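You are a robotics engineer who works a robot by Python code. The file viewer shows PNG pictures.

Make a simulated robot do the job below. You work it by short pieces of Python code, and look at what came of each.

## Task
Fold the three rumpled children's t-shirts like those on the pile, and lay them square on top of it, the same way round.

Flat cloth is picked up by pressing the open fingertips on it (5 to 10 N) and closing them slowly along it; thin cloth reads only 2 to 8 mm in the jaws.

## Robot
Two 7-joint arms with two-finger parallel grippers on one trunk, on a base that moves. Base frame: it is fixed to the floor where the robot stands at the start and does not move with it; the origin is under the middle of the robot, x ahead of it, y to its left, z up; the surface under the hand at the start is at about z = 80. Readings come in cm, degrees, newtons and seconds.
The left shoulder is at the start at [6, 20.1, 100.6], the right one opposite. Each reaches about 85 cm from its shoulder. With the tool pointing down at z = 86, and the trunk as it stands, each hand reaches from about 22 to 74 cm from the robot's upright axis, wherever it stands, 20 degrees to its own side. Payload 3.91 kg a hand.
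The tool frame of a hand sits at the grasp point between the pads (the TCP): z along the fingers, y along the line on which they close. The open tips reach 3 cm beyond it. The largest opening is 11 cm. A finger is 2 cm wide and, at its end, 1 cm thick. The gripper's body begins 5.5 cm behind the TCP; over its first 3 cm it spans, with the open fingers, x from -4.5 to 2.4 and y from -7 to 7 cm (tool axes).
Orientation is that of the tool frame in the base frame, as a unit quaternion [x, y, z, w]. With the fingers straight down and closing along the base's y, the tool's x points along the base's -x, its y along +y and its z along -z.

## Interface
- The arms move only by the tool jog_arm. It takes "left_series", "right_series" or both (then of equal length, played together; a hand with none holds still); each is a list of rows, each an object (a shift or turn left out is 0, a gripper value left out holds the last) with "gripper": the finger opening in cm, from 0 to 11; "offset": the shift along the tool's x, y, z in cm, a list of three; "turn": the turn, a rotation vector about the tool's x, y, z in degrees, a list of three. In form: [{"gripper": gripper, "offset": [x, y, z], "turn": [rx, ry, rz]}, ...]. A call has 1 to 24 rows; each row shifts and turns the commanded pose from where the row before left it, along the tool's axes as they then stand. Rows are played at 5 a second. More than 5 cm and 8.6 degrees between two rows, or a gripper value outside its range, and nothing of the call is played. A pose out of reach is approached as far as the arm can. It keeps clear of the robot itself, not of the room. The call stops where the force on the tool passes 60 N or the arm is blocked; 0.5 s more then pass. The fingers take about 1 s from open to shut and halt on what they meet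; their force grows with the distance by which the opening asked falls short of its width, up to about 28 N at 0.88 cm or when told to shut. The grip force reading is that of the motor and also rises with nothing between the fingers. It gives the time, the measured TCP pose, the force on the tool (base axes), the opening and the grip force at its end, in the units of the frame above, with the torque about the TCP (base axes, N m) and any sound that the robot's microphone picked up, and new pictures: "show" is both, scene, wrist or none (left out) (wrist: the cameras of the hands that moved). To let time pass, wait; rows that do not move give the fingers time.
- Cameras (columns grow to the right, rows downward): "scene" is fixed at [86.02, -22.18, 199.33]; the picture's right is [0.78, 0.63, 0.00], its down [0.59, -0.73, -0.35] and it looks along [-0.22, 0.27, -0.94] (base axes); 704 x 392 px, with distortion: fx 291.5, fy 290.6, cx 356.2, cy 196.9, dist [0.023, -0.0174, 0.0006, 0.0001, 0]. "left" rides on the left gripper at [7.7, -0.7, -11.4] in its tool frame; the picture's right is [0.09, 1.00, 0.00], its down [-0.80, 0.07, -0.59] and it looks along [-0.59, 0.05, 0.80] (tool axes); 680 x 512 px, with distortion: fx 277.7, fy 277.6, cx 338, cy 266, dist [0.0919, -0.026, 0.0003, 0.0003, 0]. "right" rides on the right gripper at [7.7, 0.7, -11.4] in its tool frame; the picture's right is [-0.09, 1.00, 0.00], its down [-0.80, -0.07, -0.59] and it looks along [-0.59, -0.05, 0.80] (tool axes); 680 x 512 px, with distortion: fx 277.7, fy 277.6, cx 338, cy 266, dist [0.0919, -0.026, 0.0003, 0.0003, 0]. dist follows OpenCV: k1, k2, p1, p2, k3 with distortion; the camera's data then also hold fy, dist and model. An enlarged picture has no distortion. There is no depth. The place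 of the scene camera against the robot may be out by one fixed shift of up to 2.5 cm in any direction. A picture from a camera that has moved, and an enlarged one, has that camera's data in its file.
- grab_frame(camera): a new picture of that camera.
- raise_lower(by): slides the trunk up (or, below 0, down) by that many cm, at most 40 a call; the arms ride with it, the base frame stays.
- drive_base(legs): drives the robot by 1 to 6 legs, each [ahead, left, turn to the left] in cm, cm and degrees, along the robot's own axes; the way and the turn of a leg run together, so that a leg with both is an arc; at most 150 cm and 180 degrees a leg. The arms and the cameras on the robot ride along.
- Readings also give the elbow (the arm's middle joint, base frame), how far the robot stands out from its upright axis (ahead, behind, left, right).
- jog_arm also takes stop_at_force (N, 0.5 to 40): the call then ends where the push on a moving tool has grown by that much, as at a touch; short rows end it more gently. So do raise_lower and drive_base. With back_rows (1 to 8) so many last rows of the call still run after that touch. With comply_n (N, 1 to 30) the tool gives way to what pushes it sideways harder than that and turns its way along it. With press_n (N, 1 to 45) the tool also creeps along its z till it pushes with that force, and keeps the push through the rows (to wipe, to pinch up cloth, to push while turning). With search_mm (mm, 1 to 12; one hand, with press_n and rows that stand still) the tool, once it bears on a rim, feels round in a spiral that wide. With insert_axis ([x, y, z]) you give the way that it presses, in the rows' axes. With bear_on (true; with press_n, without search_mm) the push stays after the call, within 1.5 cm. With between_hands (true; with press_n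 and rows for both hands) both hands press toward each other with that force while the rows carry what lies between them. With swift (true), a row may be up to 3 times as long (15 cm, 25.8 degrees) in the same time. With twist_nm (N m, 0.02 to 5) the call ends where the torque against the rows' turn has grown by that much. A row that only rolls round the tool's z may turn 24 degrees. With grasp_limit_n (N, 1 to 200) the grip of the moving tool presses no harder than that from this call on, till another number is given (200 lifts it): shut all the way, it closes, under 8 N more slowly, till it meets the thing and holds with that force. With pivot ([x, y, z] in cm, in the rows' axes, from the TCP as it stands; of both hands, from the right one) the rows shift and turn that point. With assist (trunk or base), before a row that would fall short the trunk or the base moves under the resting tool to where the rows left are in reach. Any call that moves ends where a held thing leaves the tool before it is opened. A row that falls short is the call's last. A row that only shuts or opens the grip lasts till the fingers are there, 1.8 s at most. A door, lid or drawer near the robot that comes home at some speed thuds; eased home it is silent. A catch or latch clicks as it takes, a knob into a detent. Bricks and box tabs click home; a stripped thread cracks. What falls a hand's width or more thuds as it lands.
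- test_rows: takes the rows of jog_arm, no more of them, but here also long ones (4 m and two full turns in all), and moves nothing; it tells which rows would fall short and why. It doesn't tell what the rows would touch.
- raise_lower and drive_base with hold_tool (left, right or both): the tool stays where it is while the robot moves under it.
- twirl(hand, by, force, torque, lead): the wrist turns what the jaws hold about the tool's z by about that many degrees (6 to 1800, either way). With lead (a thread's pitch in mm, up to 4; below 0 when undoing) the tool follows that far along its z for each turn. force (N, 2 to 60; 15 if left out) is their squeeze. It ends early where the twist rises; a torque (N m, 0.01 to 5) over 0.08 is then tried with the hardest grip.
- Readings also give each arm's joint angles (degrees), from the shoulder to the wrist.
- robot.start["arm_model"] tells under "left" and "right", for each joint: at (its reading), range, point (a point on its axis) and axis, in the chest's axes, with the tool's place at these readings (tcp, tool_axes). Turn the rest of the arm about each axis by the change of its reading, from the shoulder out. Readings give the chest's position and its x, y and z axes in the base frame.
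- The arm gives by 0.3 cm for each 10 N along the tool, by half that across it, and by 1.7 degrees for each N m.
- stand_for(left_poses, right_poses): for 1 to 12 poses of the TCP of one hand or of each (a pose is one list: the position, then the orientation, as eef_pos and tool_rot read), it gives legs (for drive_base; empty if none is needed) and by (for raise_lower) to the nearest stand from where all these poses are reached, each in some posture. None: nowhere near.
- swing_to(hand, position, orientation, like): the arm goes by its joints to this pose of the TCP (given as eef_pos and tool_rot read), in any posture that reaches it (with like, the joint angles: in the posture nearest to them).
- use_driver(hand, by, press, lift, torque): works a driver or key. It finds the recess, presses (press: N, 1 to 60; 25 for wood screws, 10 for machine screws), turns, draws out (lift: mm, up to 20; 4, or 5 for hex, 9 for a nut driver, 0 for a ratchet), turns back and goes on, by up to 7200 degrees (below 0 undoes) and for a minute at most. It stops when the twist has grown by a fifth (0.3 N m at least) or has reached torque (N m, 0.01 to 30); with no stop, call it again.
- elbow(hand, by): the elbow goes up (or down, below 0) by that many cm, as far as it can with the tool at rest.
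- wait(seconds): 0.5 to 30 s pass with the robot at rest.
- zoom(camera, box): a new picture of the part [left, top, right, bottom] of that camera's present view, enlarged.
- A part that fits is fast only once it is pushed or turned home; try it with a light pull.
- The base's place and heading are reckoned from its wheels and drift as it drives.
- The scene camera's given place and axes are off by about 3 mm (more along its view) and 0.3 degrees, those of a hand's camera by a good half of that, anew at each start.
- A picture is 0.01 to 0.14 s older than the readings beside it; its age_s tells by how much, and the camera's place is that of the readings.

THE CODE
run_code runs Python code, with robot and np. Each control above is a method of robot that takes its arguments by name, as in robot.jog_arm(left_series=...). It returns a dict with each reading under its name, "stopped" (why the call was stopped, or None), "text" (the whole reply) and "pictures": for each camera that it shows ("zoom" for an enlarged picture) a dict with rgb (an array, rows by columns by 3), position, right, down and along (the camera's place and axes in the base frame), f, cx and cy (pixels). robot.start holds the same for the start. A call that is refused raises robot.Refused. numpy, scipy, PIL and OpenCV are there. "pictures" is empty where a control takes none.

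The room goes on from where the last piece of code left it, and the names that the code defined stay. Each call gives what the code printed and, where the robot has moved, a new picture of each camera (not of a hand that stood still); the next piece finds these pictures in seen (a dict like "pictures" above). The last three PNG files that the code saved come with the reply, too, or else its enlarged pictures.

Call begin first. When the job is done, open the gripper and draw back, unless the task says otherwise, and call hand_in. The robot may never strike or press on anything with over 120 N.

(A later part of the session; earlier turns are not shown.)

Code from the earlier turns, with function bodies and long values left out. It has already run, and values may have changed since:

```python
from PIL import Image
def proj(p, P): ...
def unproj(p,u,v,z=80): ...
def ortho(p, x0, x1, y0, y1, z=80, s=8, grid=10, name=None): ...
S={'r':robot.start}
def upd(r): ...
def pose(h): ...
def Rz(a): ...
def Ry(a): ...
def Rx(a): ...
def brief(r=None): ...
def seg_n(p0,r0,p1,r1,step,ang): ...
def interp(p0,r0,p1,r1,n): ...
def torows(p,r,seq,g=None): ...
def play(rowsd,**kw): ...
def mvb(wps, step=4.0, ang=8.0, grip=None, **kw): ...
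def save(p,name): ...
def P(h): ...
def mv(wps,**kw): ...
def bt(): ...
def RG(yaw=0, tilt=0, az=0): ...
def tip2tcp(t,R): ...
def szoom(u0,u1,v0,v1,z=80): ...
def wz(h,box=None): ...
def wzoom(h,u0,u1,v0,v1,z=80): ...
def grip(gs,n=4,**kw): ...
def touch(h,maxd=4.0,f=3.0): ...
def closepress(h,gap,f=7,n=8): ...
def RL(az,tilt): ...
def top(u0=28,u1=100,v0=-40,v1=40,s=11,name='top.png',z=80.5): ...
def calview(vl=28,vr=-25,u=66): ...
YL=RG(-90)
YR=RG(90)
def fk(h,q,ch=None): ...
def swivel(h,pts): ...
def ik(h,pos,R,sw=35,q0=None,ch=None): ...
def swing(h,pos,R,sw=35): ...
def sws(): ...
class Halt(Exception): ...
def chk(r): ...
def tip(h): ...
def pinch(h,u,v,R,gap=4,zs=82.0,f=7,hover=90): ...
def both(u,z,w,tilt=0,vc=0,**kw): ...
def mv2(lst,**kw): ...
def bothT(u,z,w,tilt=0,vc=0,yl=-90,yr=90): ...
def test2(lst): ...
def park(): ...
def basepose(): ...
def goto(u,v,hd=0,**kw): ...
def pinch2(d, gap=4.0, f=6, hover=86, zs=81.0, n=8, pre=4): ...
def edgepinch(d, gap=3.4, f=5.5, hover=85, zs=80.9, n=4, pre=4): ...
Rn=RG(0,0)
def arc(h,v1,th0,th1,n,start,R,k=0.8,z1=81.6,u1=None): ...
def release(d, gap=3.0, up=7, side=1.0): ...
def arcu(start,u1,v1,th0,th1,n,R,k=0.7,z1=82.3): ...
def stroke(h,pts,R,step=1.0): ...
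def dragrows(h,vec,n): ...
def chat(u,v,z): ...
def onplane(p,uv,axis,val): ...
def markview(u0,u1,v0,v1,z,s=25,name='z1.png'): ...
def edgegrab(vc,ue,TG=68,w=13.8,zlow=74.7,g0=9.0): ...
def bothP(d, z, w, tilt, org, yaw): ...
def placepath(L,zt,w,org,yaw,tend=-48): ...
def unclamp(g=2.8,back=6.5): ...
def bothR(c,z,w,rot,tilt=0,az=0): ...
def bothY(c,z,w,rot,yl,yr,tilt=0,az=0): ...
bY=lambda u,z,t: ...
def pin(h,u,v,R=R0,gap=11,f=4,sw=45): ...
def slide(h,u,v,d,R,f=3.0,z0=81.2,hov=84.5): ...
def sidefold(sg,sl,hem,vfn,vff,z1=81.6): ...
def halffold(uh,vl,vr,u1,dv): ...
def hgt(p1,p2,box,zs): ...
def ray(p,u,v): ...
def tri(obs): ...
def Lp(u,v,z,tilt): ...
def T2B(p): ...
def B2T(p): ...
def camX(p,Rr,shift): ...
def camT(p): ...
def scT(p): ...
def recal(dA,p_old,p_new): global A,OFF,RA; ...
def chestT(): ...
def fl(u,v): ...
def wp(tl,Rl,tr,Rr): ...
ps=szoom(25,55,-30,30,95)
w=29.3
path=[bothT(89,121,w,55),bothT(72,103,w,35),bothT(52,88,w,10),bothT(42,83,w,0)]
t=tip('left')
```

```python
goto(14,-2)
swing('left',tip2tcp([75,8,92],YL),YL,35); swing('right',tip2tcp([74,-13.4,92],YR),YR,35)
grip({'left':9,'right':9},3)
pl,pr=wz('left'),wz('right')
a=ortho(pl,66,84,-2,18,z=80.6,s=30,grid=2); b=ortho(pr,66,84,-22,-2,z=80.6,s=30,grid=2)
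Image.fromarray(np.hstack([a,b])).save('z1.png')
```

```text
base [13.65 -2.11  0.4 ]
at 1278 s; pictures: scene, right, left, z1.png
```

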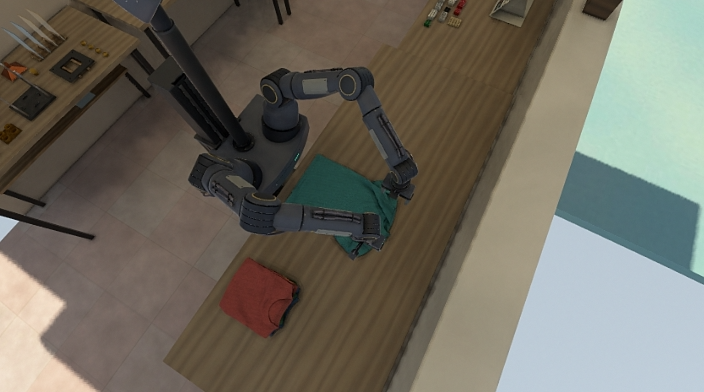

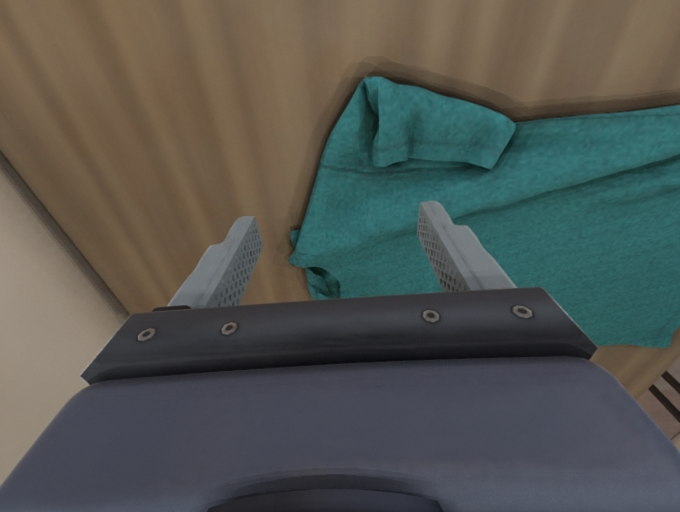

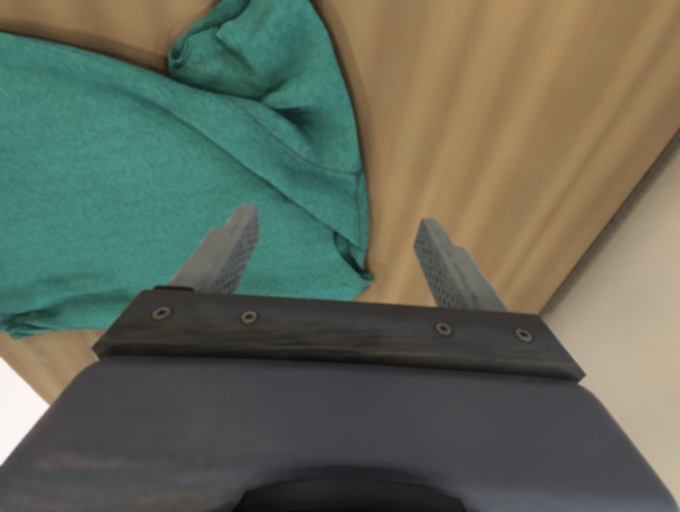

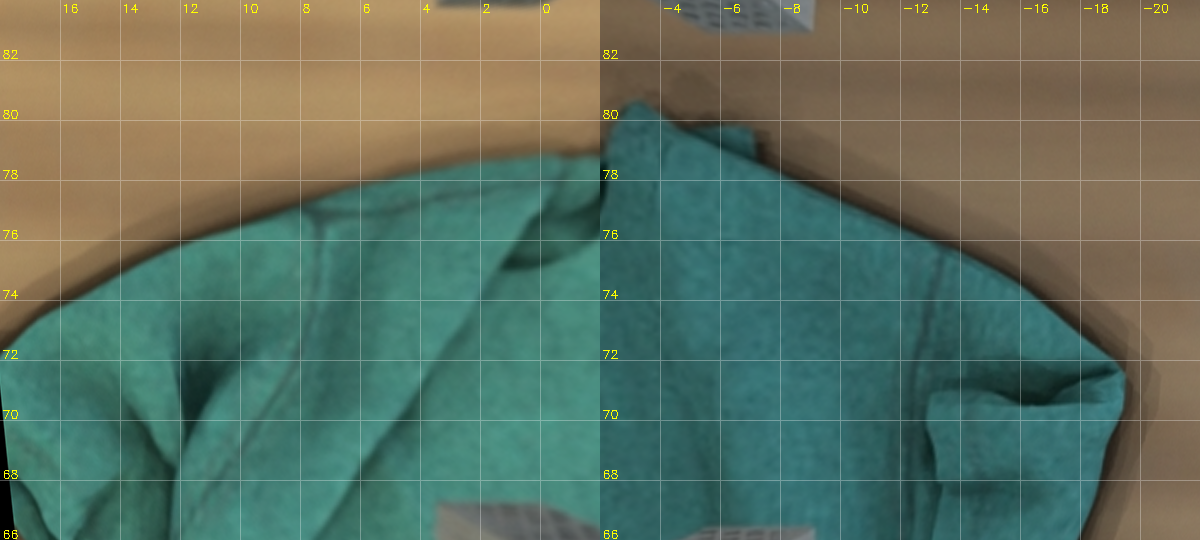

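```python
edgepinch({'left':(74.7,7.5,YL,(1,0)),'right':(73.3,-12.8,YR,(1,0))},gap=4.0)
def both(ul,vl,ur,vr,z,tilt): 
    Rl,Rr=RG(-90,tilt),RG(90,tilt); return {'left':(tip2tcp([ul,vl,z],Rl),Rl),'right':(tip2tcp([ur,vr,z],Rr),Rr)}
chk(mv2([both(74.5,8,73.5,-13,86,0),bothT(72,96,24,5,-2)],step=2)); bt()
ps=szoom(55,90,-22,22,90); save(ps,'z1.png')
```

```text
left tip [74.86  7.46 80.2 ] gap 0.33 gf 8.3 F [1.5, -0.1, 4.6]
right tip [ 73.61 -12.8   80.32] gap 0.31 gf 7.9 F [0.5, 0.8, 5.8]
left [71.6 10.1 98.8] F [-0.2, -0.3, 0.2] gap 0.3 gf 7.2 J [-3, 52, 14, 75, -38, 60, -58]
right [ 71.9 -14.1  98.8] F [0.1, -0.3, 0.1] gap 0.26 gf 7.2 J [-2, 51, 14, 76, -37, 59, -58]
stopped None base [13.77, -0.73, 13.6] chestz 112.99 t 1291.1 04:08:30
at 1291 s; pictures: scene, right, left, z1.png
```

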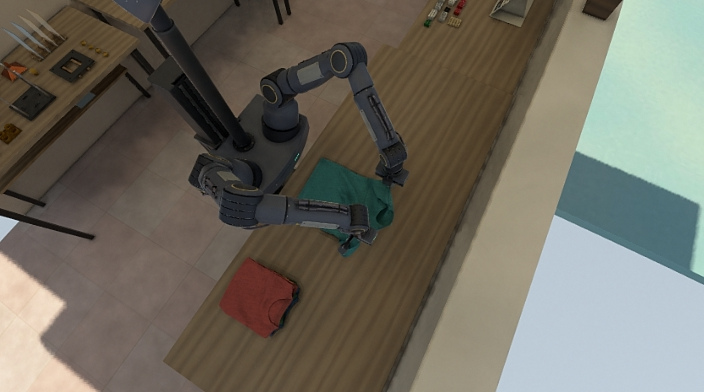

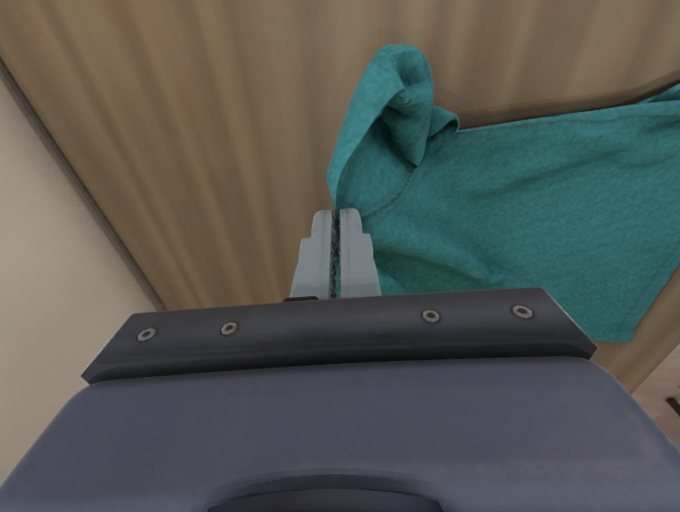

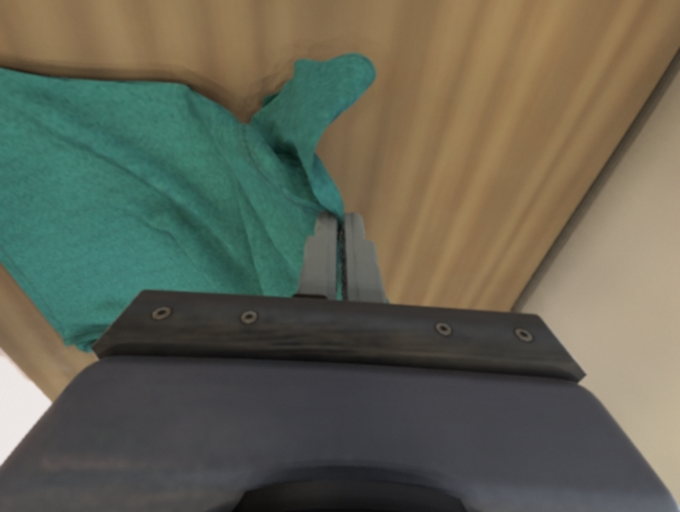

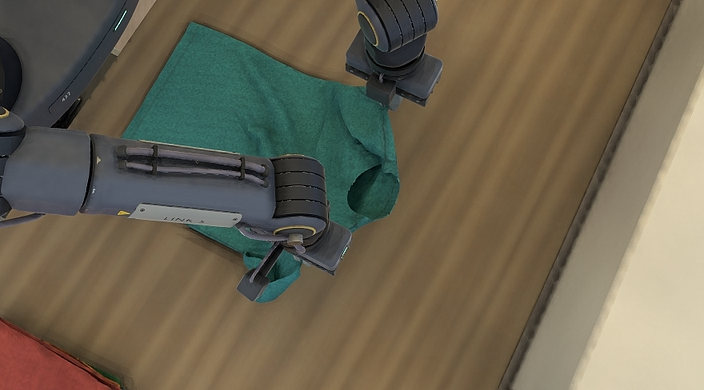

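```python
chk(mv2([bothT(66,112,25,15,-1),bothT(64,132,25.5,30,0)],step=2.5)); bt()
for w in (26.5,27.3,28.0,28.6,29.2):
    chk(mv2([bothT(64,132,w,30,0)],step=0.5))
    r=upd(robot.wait(seconds=0.5)); print(w,r['left_ft_force'],r['right_ft_force'],r['left_finger_gap'],r['right_finger_gap'])
    if r['right_ft_force'][1]-r['left_ft_force'][1]>2.2: break
ps=szoom(45,85,-30,30,115); save(ps,'z1.png')
```

```text
off target left 0.68 0.2
  off target right 0.63 0.4
left [ 62.1  12.7 134.1] F [0.9, 0.8, -0.2] gap 0.3 gf 7.7 J [-13, 11, 21, 77, -36, 77, -60]
right [ 61.9 -12.8 134.6] F [0.6, 0.9, 0.4] gap 0.26 gf 7.9 J [-18, 14, 21, 76, -39, 80, -53]
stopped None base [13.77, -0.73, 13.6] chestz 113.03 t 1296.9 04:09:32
26.5 [-0.4, -0.9, -0.4] [0.4, 0.6, -0.3] 0.3 0.26
27.3 [0.1, 0.0, -0.9] [-0.7, 0.4, -0.5] 0.3 0.26
28.0 [0.3, -0.4, -0.7] [0.0, 0.6, -0.4] 0.3 0.26
28.6 [0.3, -0.4, -0.8] [-0.2, 1.0, -0.2] 0.3 0.26
29.2 [0.4, -0.4, -0.1] [0.6, -0.2, -0.7] 0.3 0.26
at 1305 s; pictures: scene, right, left, z1.png
```

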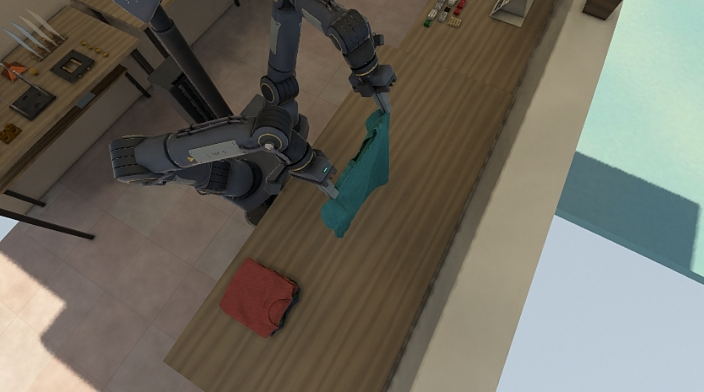

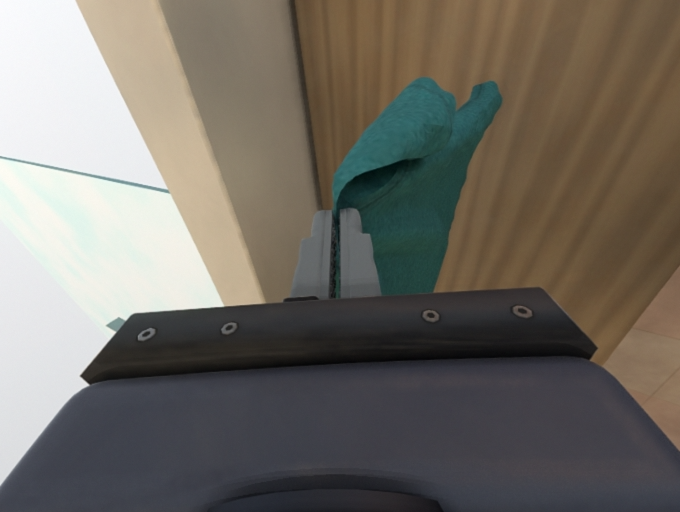

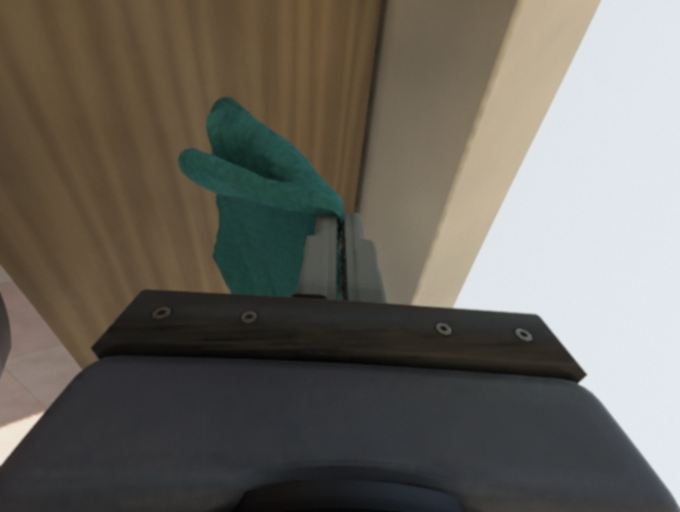

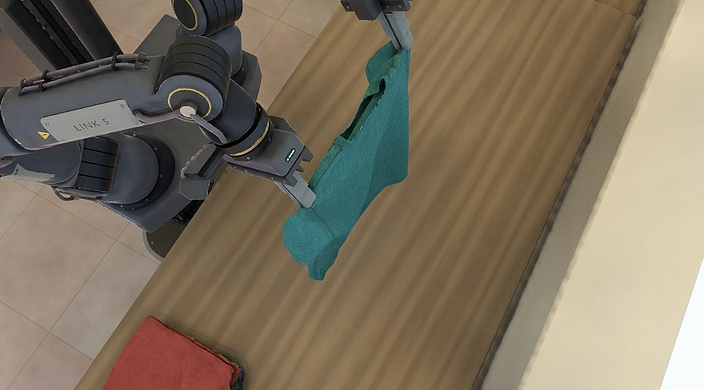

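```python
chk(mv2([bothT(64,132,29.6,30,0)],step=0.5))
def shake(vec,n=3,hold=1):
    rows={}
    for h in ('left','right'):
        s=P(h)[1].inv().apply(np.array(vec,float)); up={'offset':[float(x) for x in s]}; dn={'offset':[float(-x) for x in s]}; z0={'offset':[0,0,0]}
        rows[h]=([up]+[z0]*hold+[dn]+[z0]*hold)*n
    return play(rows,swift=True)
shake([0,0,11],4,1); upd(robot.wait(seconds=1.5)); bt()
ps=szoom(45,85,-30,30,115); save(ps,'z1.png')
```

```text
left [ 62.8  14.3 134.3] F [0.2, -0.5, 0.0] gap 0.3 gf 7.9 J [-9, 11, 23, 76, -36, 77, -62]
right [ 62.4 -14.9 134.3] F [1.1, 0.3, -0.9] gap 0.26 gf 8.2 J [-14, 12, 23, 76, -38, 79, -56]
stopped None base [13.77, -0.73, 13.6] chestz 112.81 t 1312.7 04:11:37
at 1313 s; pictures: scene, right, left, z1.png
```

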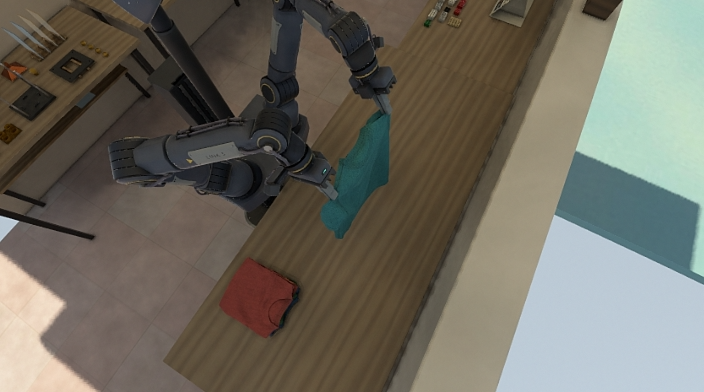

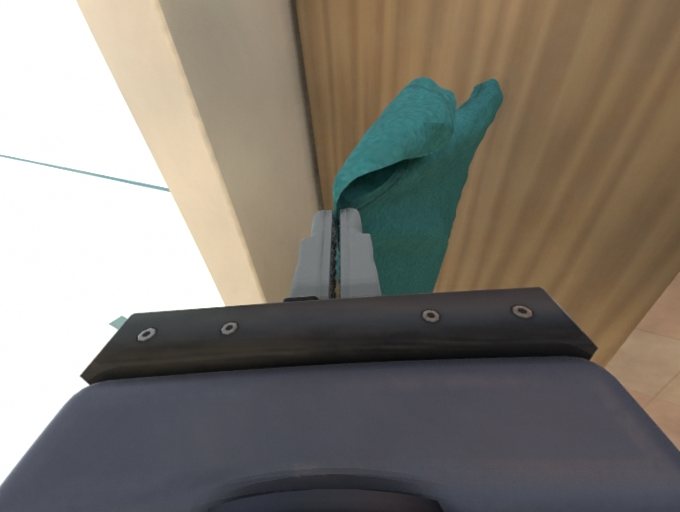

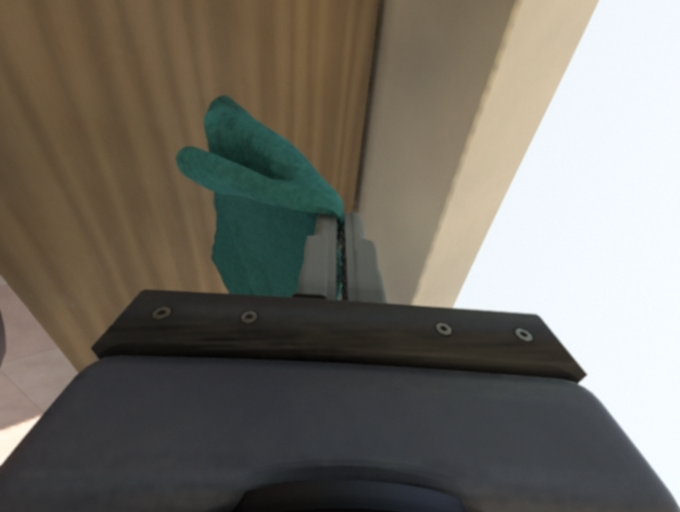

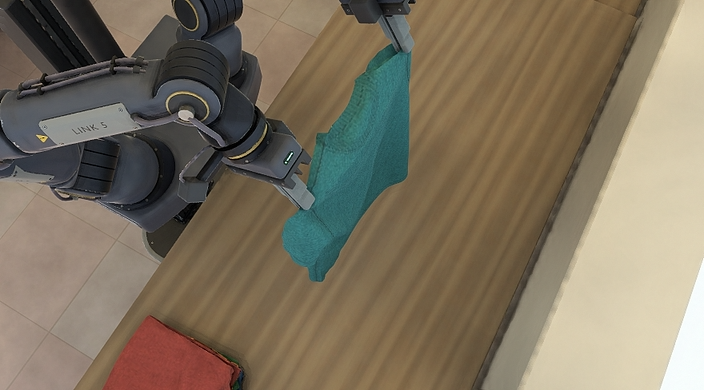

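```python
w=29.4
chk(mv2([bothT(80,132,w,50),bothT(90,129,w,63)],step=2)); upd(robot.wait(seconds=1.5))
path=[bothT(89,120,w,55),bothT(72,100,w,35),bothT(54,87,w,10),bothT(46,84,w,0)]
print(test2(path))
chk(mv2(path,step=2.2)); bt()
top(28,100,-36,36,11)
```

```text
every row is in reach
left [45.9 14.4 87.1] F [-0.6, -1.1, 0.0] gap 0.29 gf 7.5 J [-5, 43, -1, 131, -69, 21, -18]
right [ 46.  -14.8  87.4] F [0.4, 0.8, 1.3] gap 0.28 gf 7.7 J [-9, 45, 2, 130, -68, 23, -12]
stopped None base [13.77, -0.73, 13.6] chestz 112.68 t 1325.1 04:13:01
at 1325 s; pictures: scene, right, left, top.png
```

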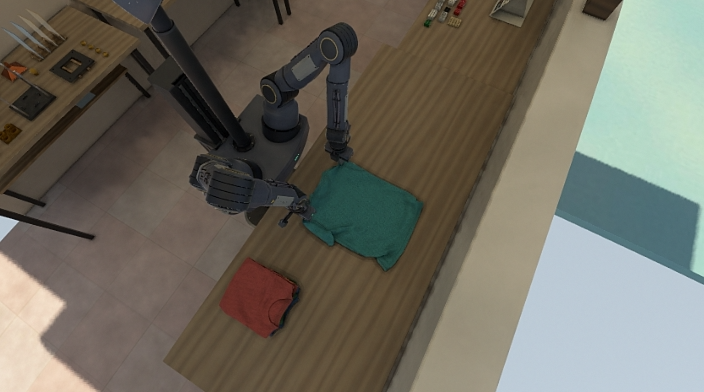

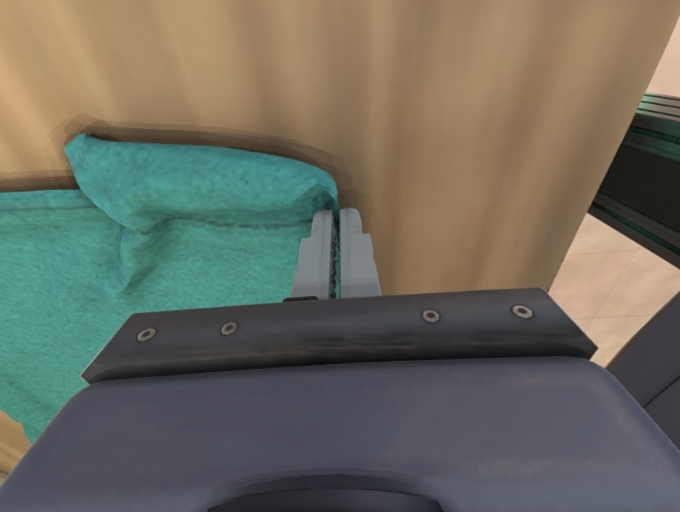

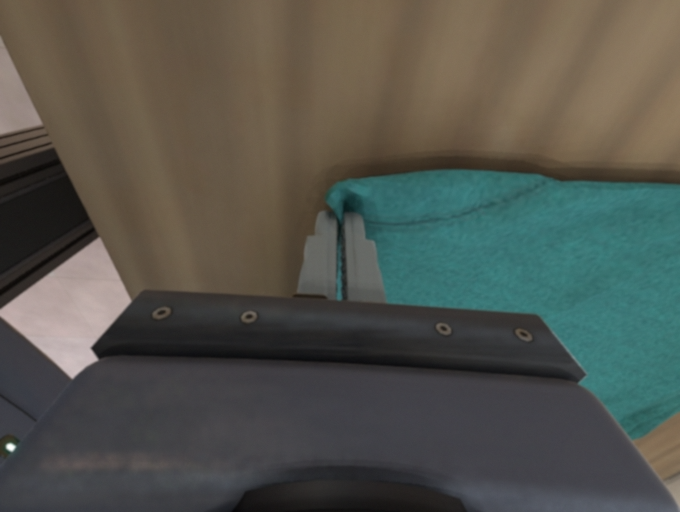

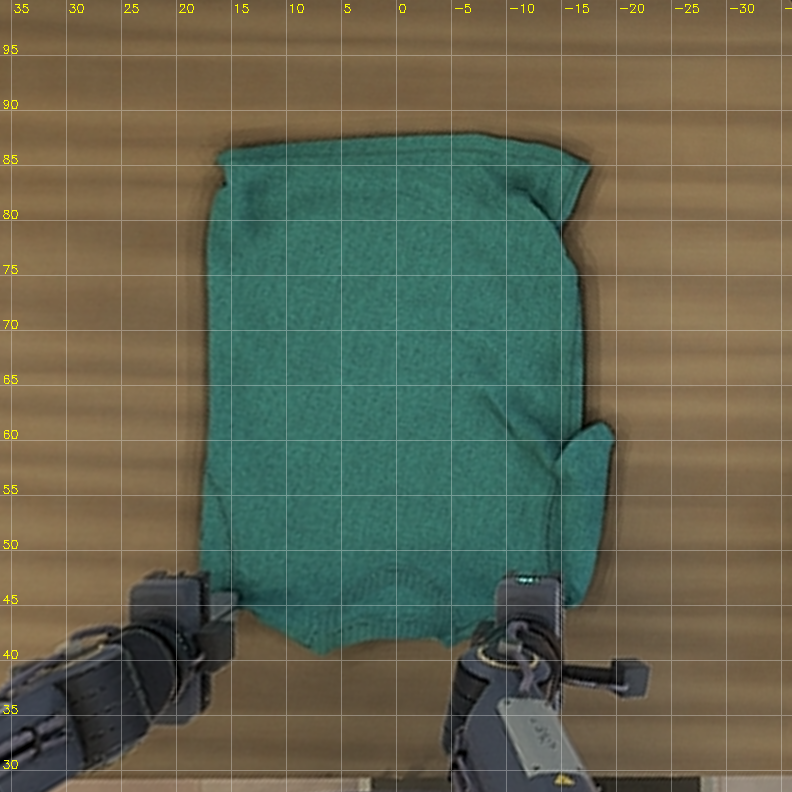

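```python
chk(mv2([bothT(50,97,w,0)],step=2)); upd(robot.wait(seconds=1))
a,b=wz('left',[170,0,510,256]),wz('right',[170,0,510,256])
Image.fromarray(np.hstack([a['rgb'],b['rgb']])).save('z1.png'); S['sl']=(a,b); bt()
```

```text
left [ 50.   14.9 100. ] F [0.1, 0.0, -0.3] gap 0.29 gf 7.4 J [5, 23, 19, 122, -37, 48, -49]
right [ 49.8 -14.5  99.9] F [-0.1, 0.6, -0.4] gap 0.25 gf 7.9 J [0, 26, 21, 122, -39, 48, -40]
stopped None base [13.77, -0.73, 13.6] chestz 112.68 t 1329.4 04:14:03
at 1330 s; pictures: scene, right, left, z1.png
```

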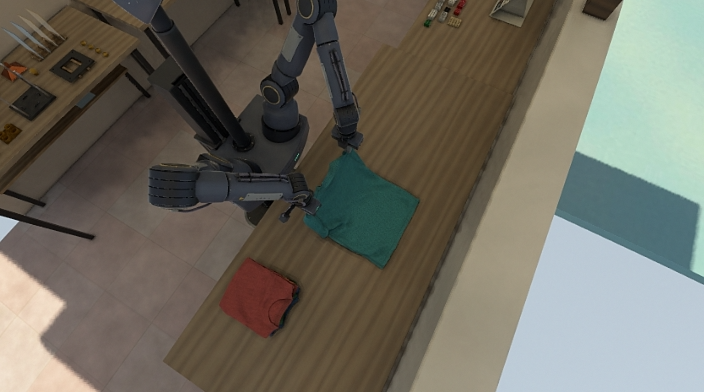

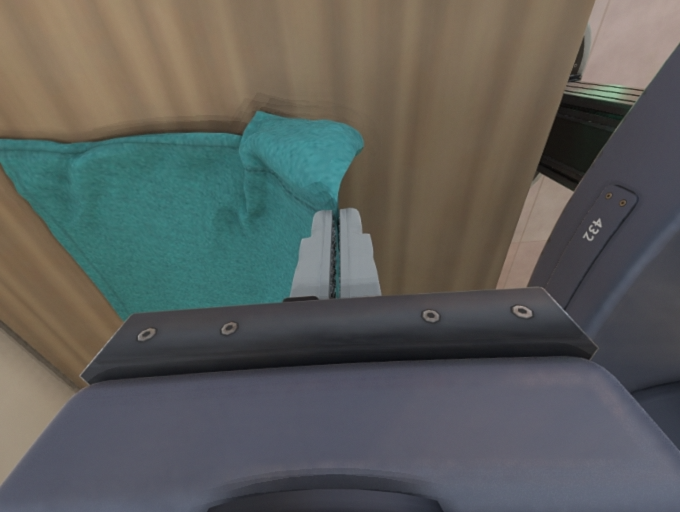

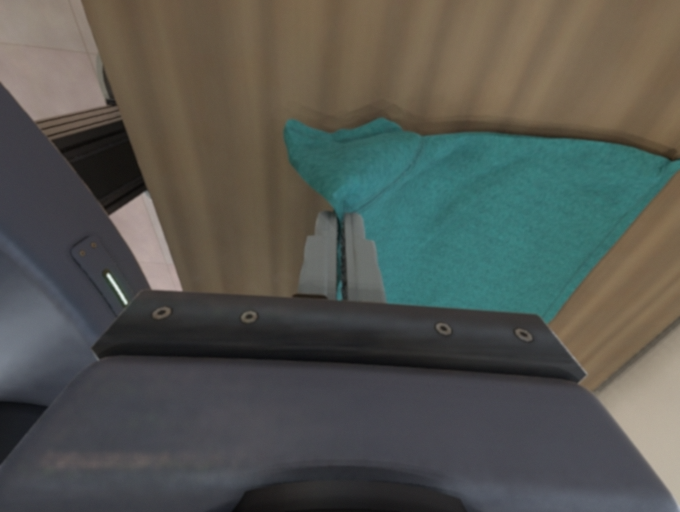

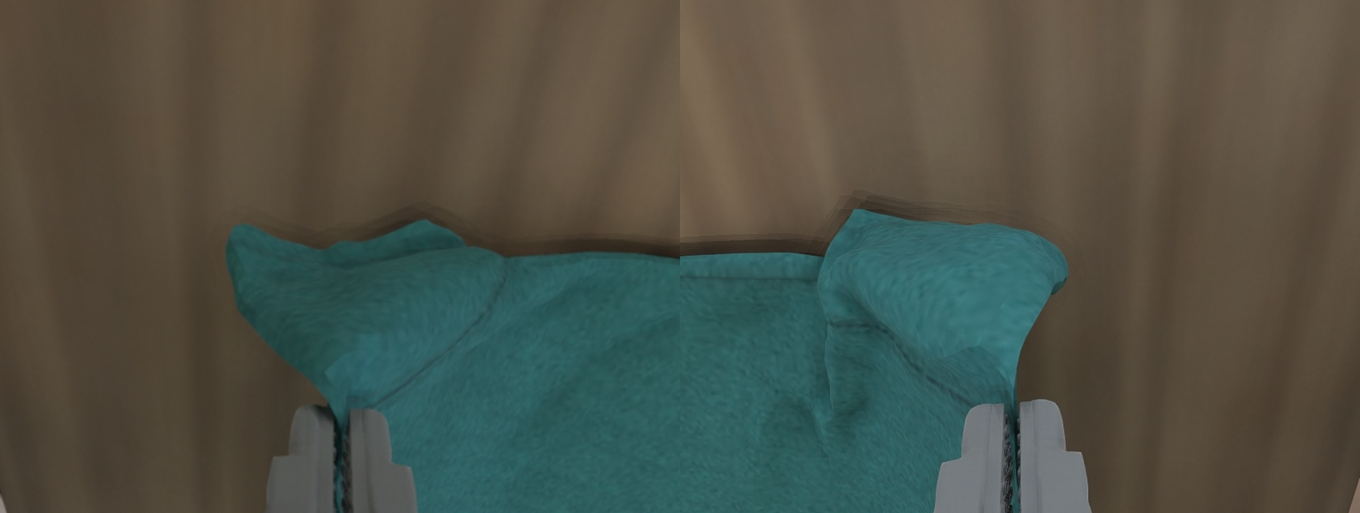

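```python
chk(mv2([bothT(49,93,w,0),bothT(48,89.5,25,0),bothT(47,86,19,0),bothT(46,83,15,0)],step=1.2)); upd(robot.wait(seconds=0.5))
top(30,92,-30,30,13); bt()
```

```text
left [46.2  7.4 85.8] F [-0.8, 1.1, -0.3] gap 0.29 gf 7.2 J [-16, 51, 1, 126, -67, 22, -7]
right [45.8 -7.6 86.2] F [0.3, -0.3, -0.1] gap 0.28 gf 7.8 J [-19, 53, 5, 124, -65, 25, -2]
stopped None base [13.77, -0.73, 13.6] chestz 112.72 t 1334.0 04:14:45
at 1334 s; pictures: scene, right, left, top.png
```

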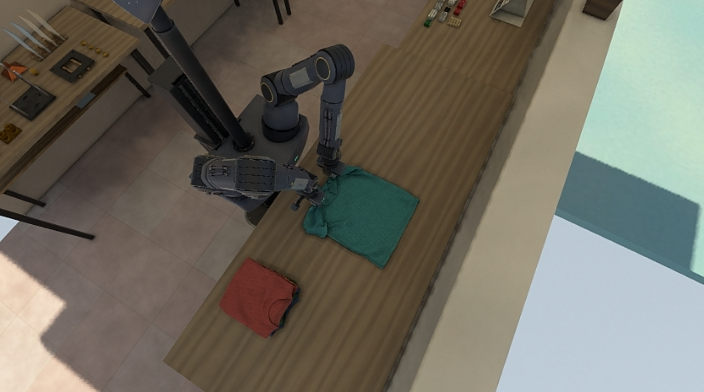

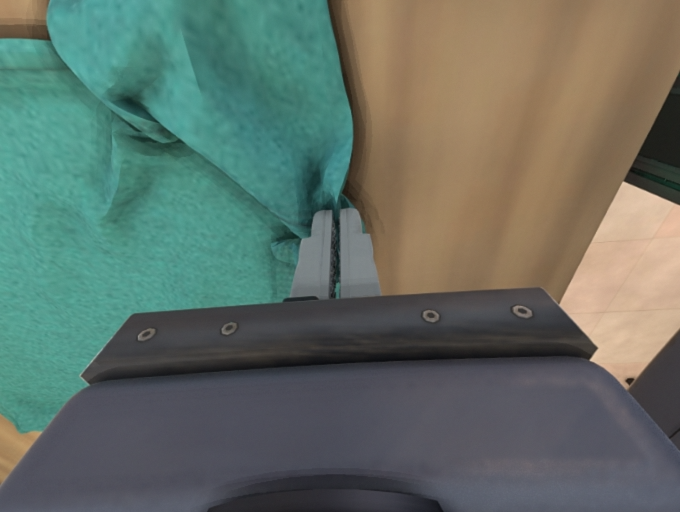

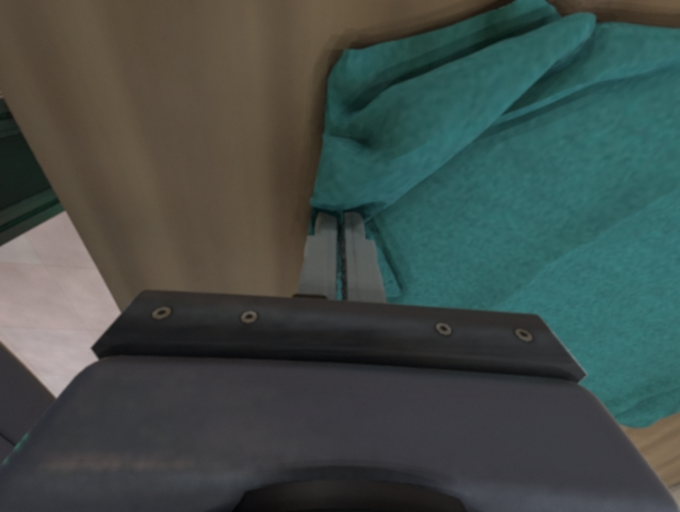

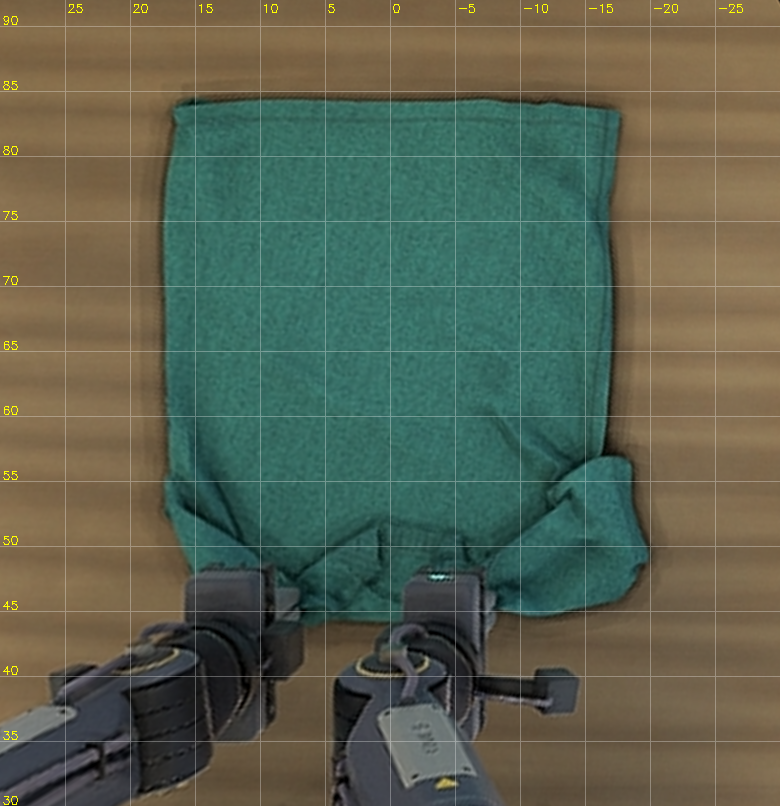

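```python
chk(mv2([bothT(45.5,82.3,18,0),bothT(44.5,82.2,29.5,0)],step=1.0)); bt()
goto(8,-2)
top(28,90,-30,30,13); print(tip('left'),tip('right'))
```

```text
left [44.7 14.8 84.9] F [0.7, -0.8, 0.7] gap 0.29 gf 7.4 J [-12, 48, -11, 132, -81, 12, -5]
right [ 44.6 -14.8  84.9] F [-0.7, 0.0, 0.0] gap 0.28 gf 8.1 J [-16, 50, -7, 131, -79, 14, 1]
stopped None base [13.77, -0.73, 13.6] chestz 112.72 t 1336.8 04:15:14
base [ 8.01 -2.06  0.5 ]
[38.91261586 14.84878056 81.97003003] [ 39.03585863 -14.53835371  81.79003002]
at 1338 s; pictures: scene, right, left, top.png
```

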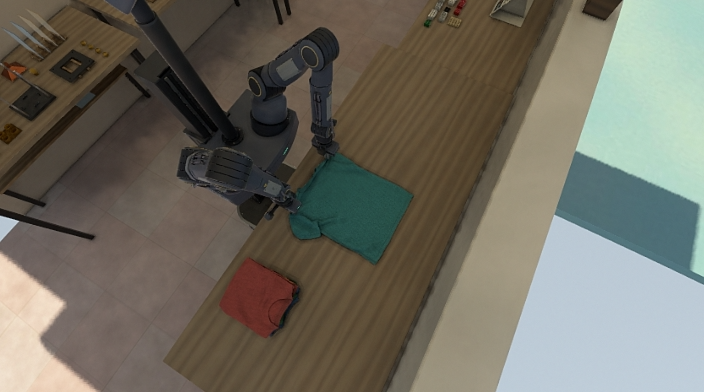

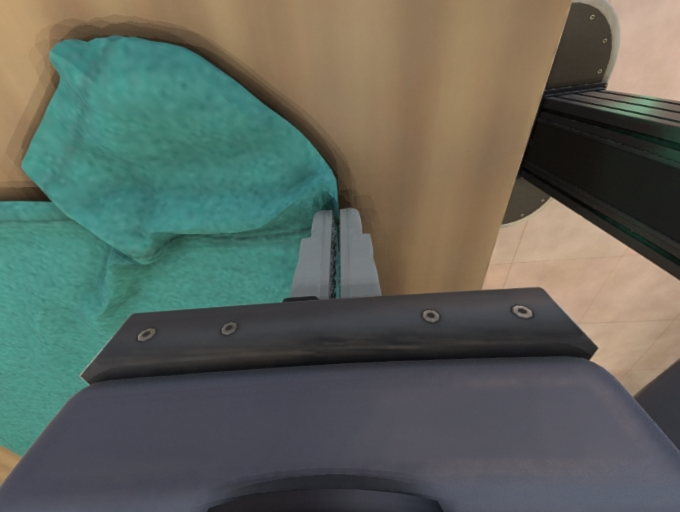

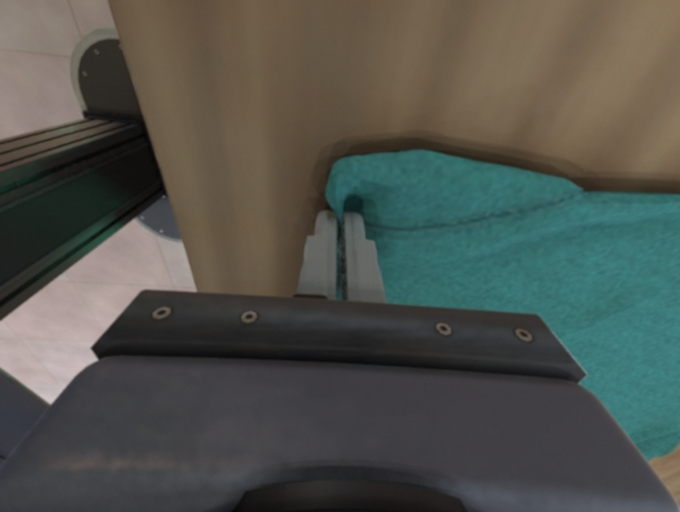

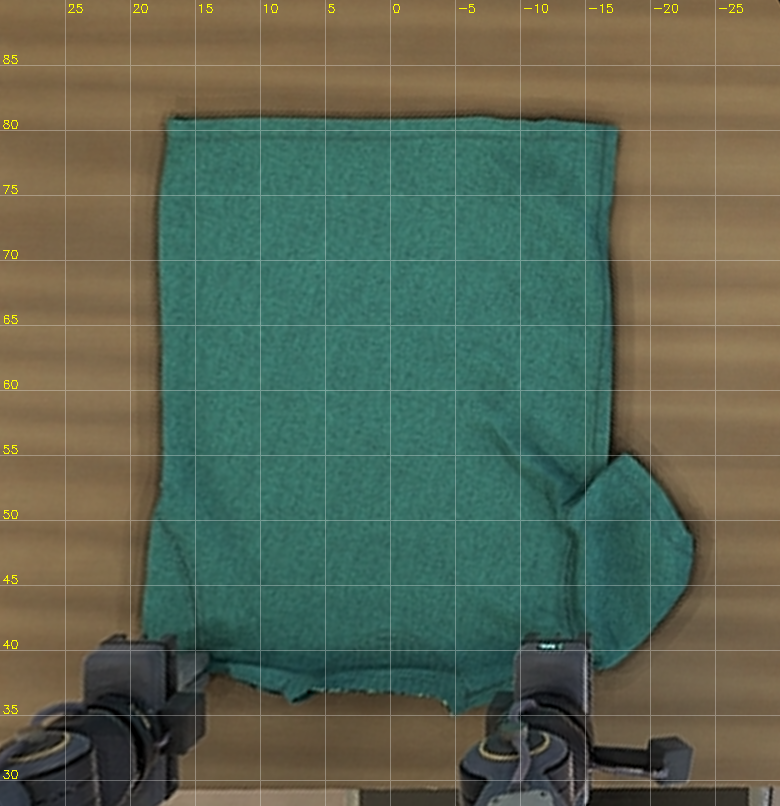

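```python
stroke('left',[(41,13.5,88),(43,10.5,95.5)],YL,1.5); upd(robot.wait(seconds=0.7))
a=wz('left')
stroke('left',[(42,9.5,91.5),(41,6.5,88),(40,3,84.5),(39.5,1.0,82.5)],YL,1.2); upd(robot.wait(seconds=0.5))
save(a,'z1.png'); top(28,90,-30,30,13); bt()
```

```text
left [39.4  1.2 85.4] F [0.3, -0.6, 0.4] gap 0.29 gf 7.0 J [-27, 57, 2, 122, -62, 22, -1]
right [ 39.  -14.6  84.8] F [-0.2, 0.1, 0.0] gap 0.28 gf 7.2 J [-16, 50, -8, 131, -80, 14, 2]
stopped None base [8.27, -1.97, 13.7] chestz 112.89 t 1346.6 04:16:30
at 1347 s; pictures: scene, left, z1.png, top.png
```

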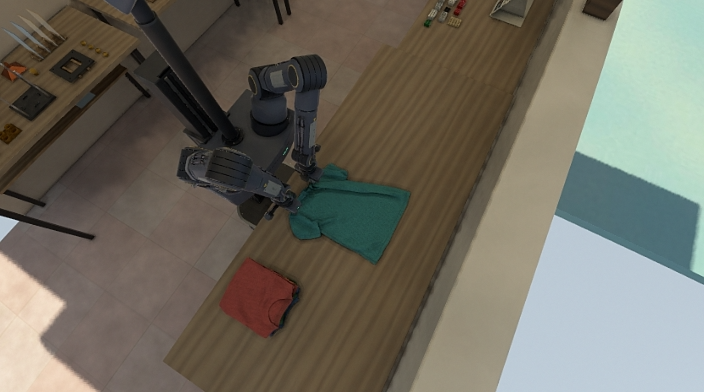

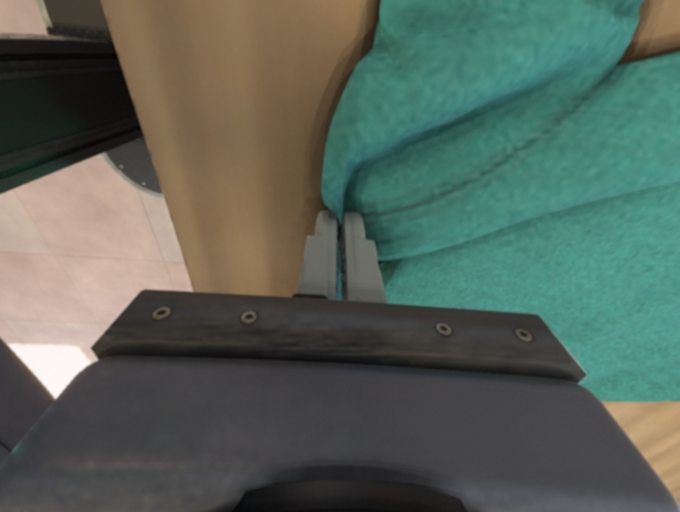

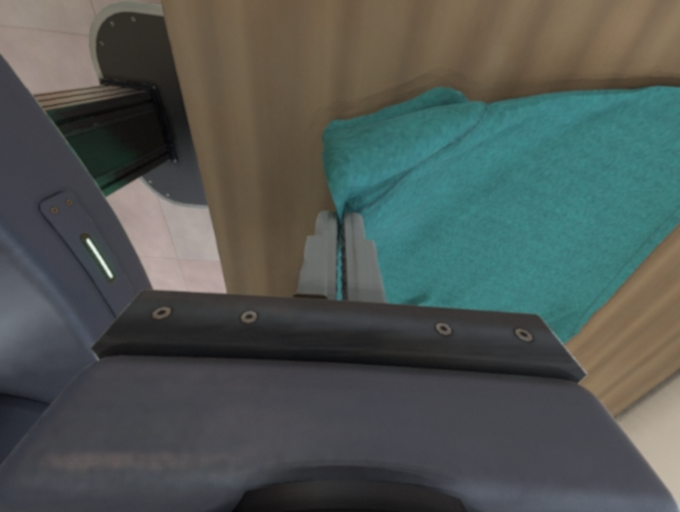

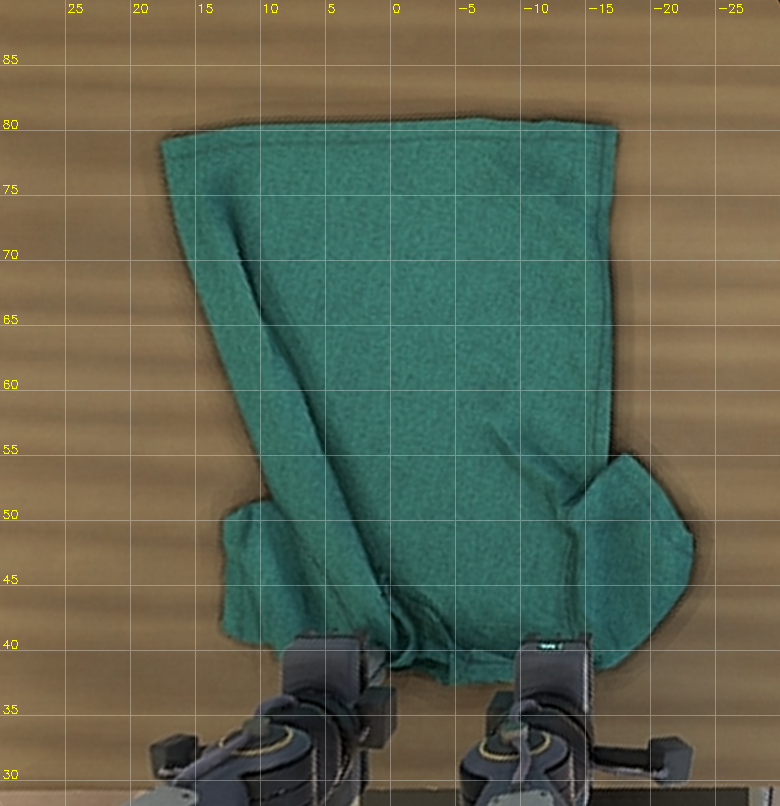

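```python
release({'left':(-1,0)})
chk(mv({'left':[(tip2tcp([42,8,92],YL),YL),(tip2tcp([45,12,93],YL),YL)]},step=2.5,grip=9))
p=wz('left'); ortho(p,34,58,-4,20,z=80.6,s=28,grid=2,name='z1.png'); bt()
```

```text
left [45.3 12.1 96. ] F [-0.8, 0.6, 0.3] gap 8.98 gf 0.0 J [-1, 32, 14, 121, -44, 42, -40]
right [ 39.  -14.6  84.8] F [-0.3, -0.7, -0.6] gap 0.28 gf 7.5 J [-16, 50, -8, 131, -80, 14, 2]
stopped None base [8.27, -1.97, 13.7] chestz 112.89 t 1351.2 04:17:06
at 1351 s; pictures: scene, left, z1.png
```

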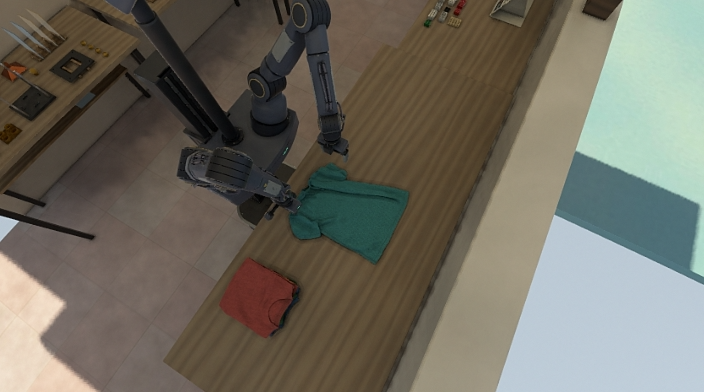

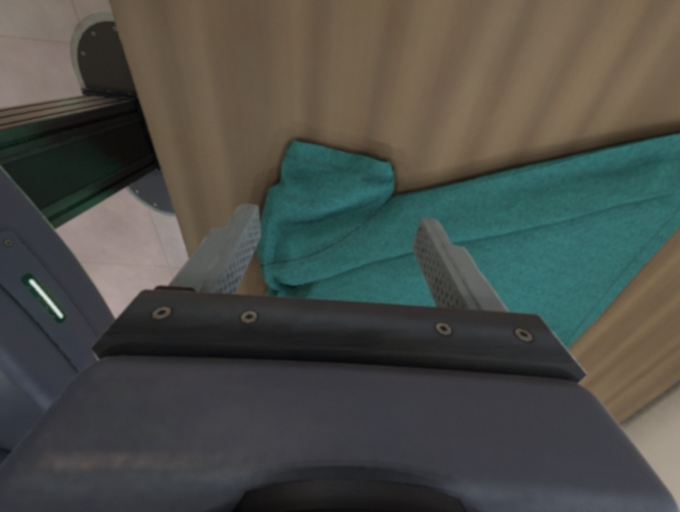

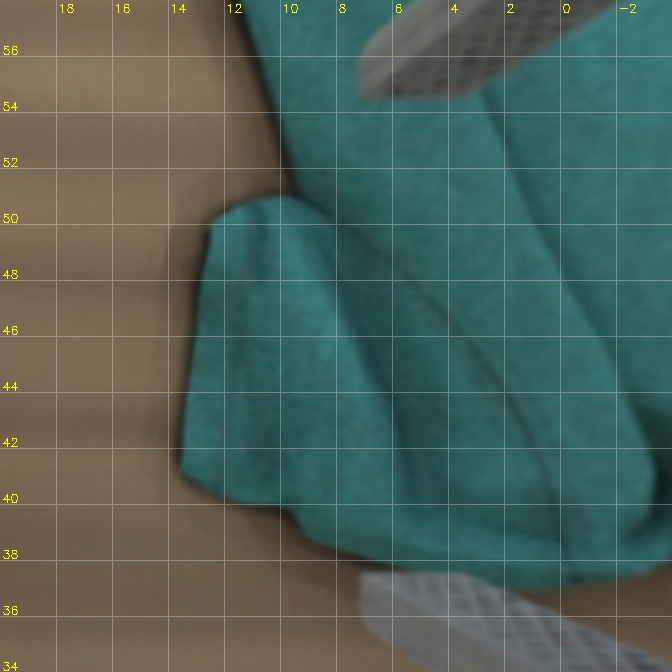

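```python
swing('left',tip2tcp([44,13,92],Rn),Rn,45)
edgepinch({'left':(43.8,10.7,Rn,(0,1))},gap=3.8)
Rq=RG(-12)
stroke('left',[(43.8,11.5,83.0)],Rn,1.0)
stroke('left',[(44.0,17,83.0),(44.5,21.5,82.5)],Rq,1.0); bt()
top(28,90,-30,30,13)
```

```text
left tip [43.65 11.02 80.27] gap 0.26 gf 11.6 F [-0.4, 2.5, 5.2]
left [44.3 21.5 85.5] F [-0.3, 0.0, -0.6] gap 0.26 gf 11.9 J [31, 46, 25, 122, -79, 38, 48]
right [ 39.  -14.5  84.8] F [0.1, -0.5, 0.4] gap 0.28 gf 7.4 J [-17, 51, -8, 131, -81, 13, 3]
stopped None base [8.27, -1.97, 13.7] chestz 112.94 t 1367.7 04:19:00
at 1368 s; pictures: scene, left, top.png
```

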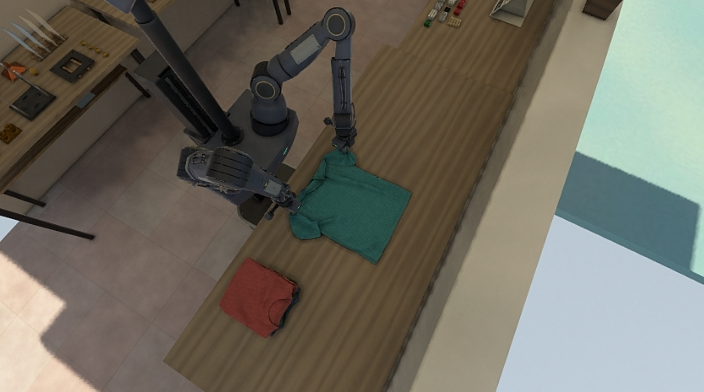

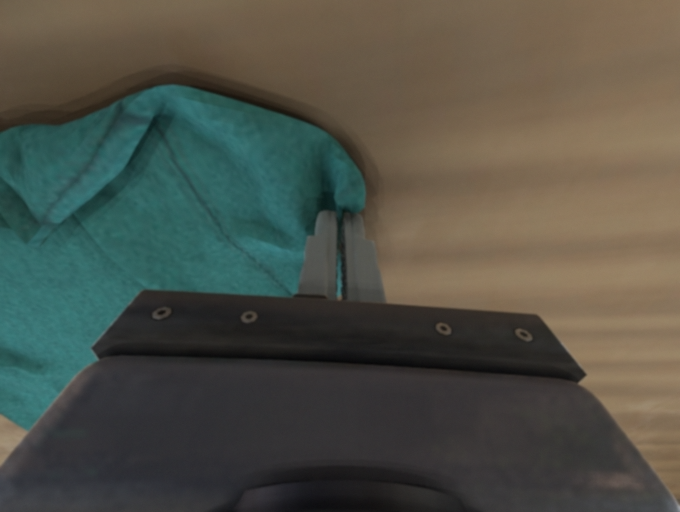

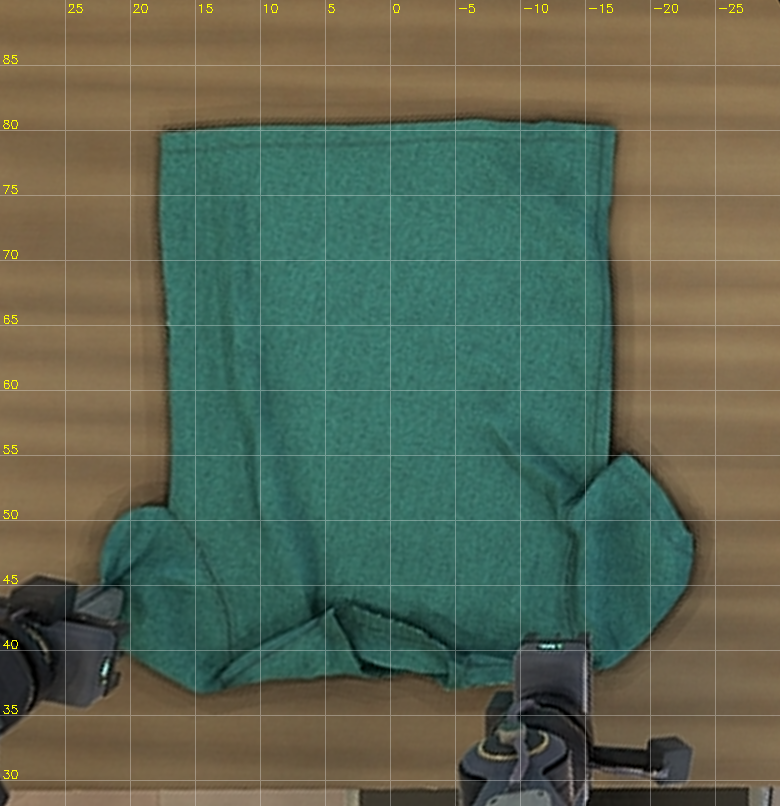

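```python
stroke('left',[(45.2,23.6,82.0)],RG(-20),0.6); print(S['r']['left_ft_force'])
release({'left':(0.3,0.95)})
chk(mv({'left':[(np.array([44,32,104.]),Rn)]},step=3))
top(28,90,-30,30,13,name='z1.png')
release({'right':(-1,0)})
chk(mv({'right':[(np.array([42,-30,104.]),YR)]},step=3))
top(28,86,-30,30,16)
```

```text
[-0.5, -0.1, -1.6]
at 1378 s; pictures: scene, right, left, z1.png, top.png
```

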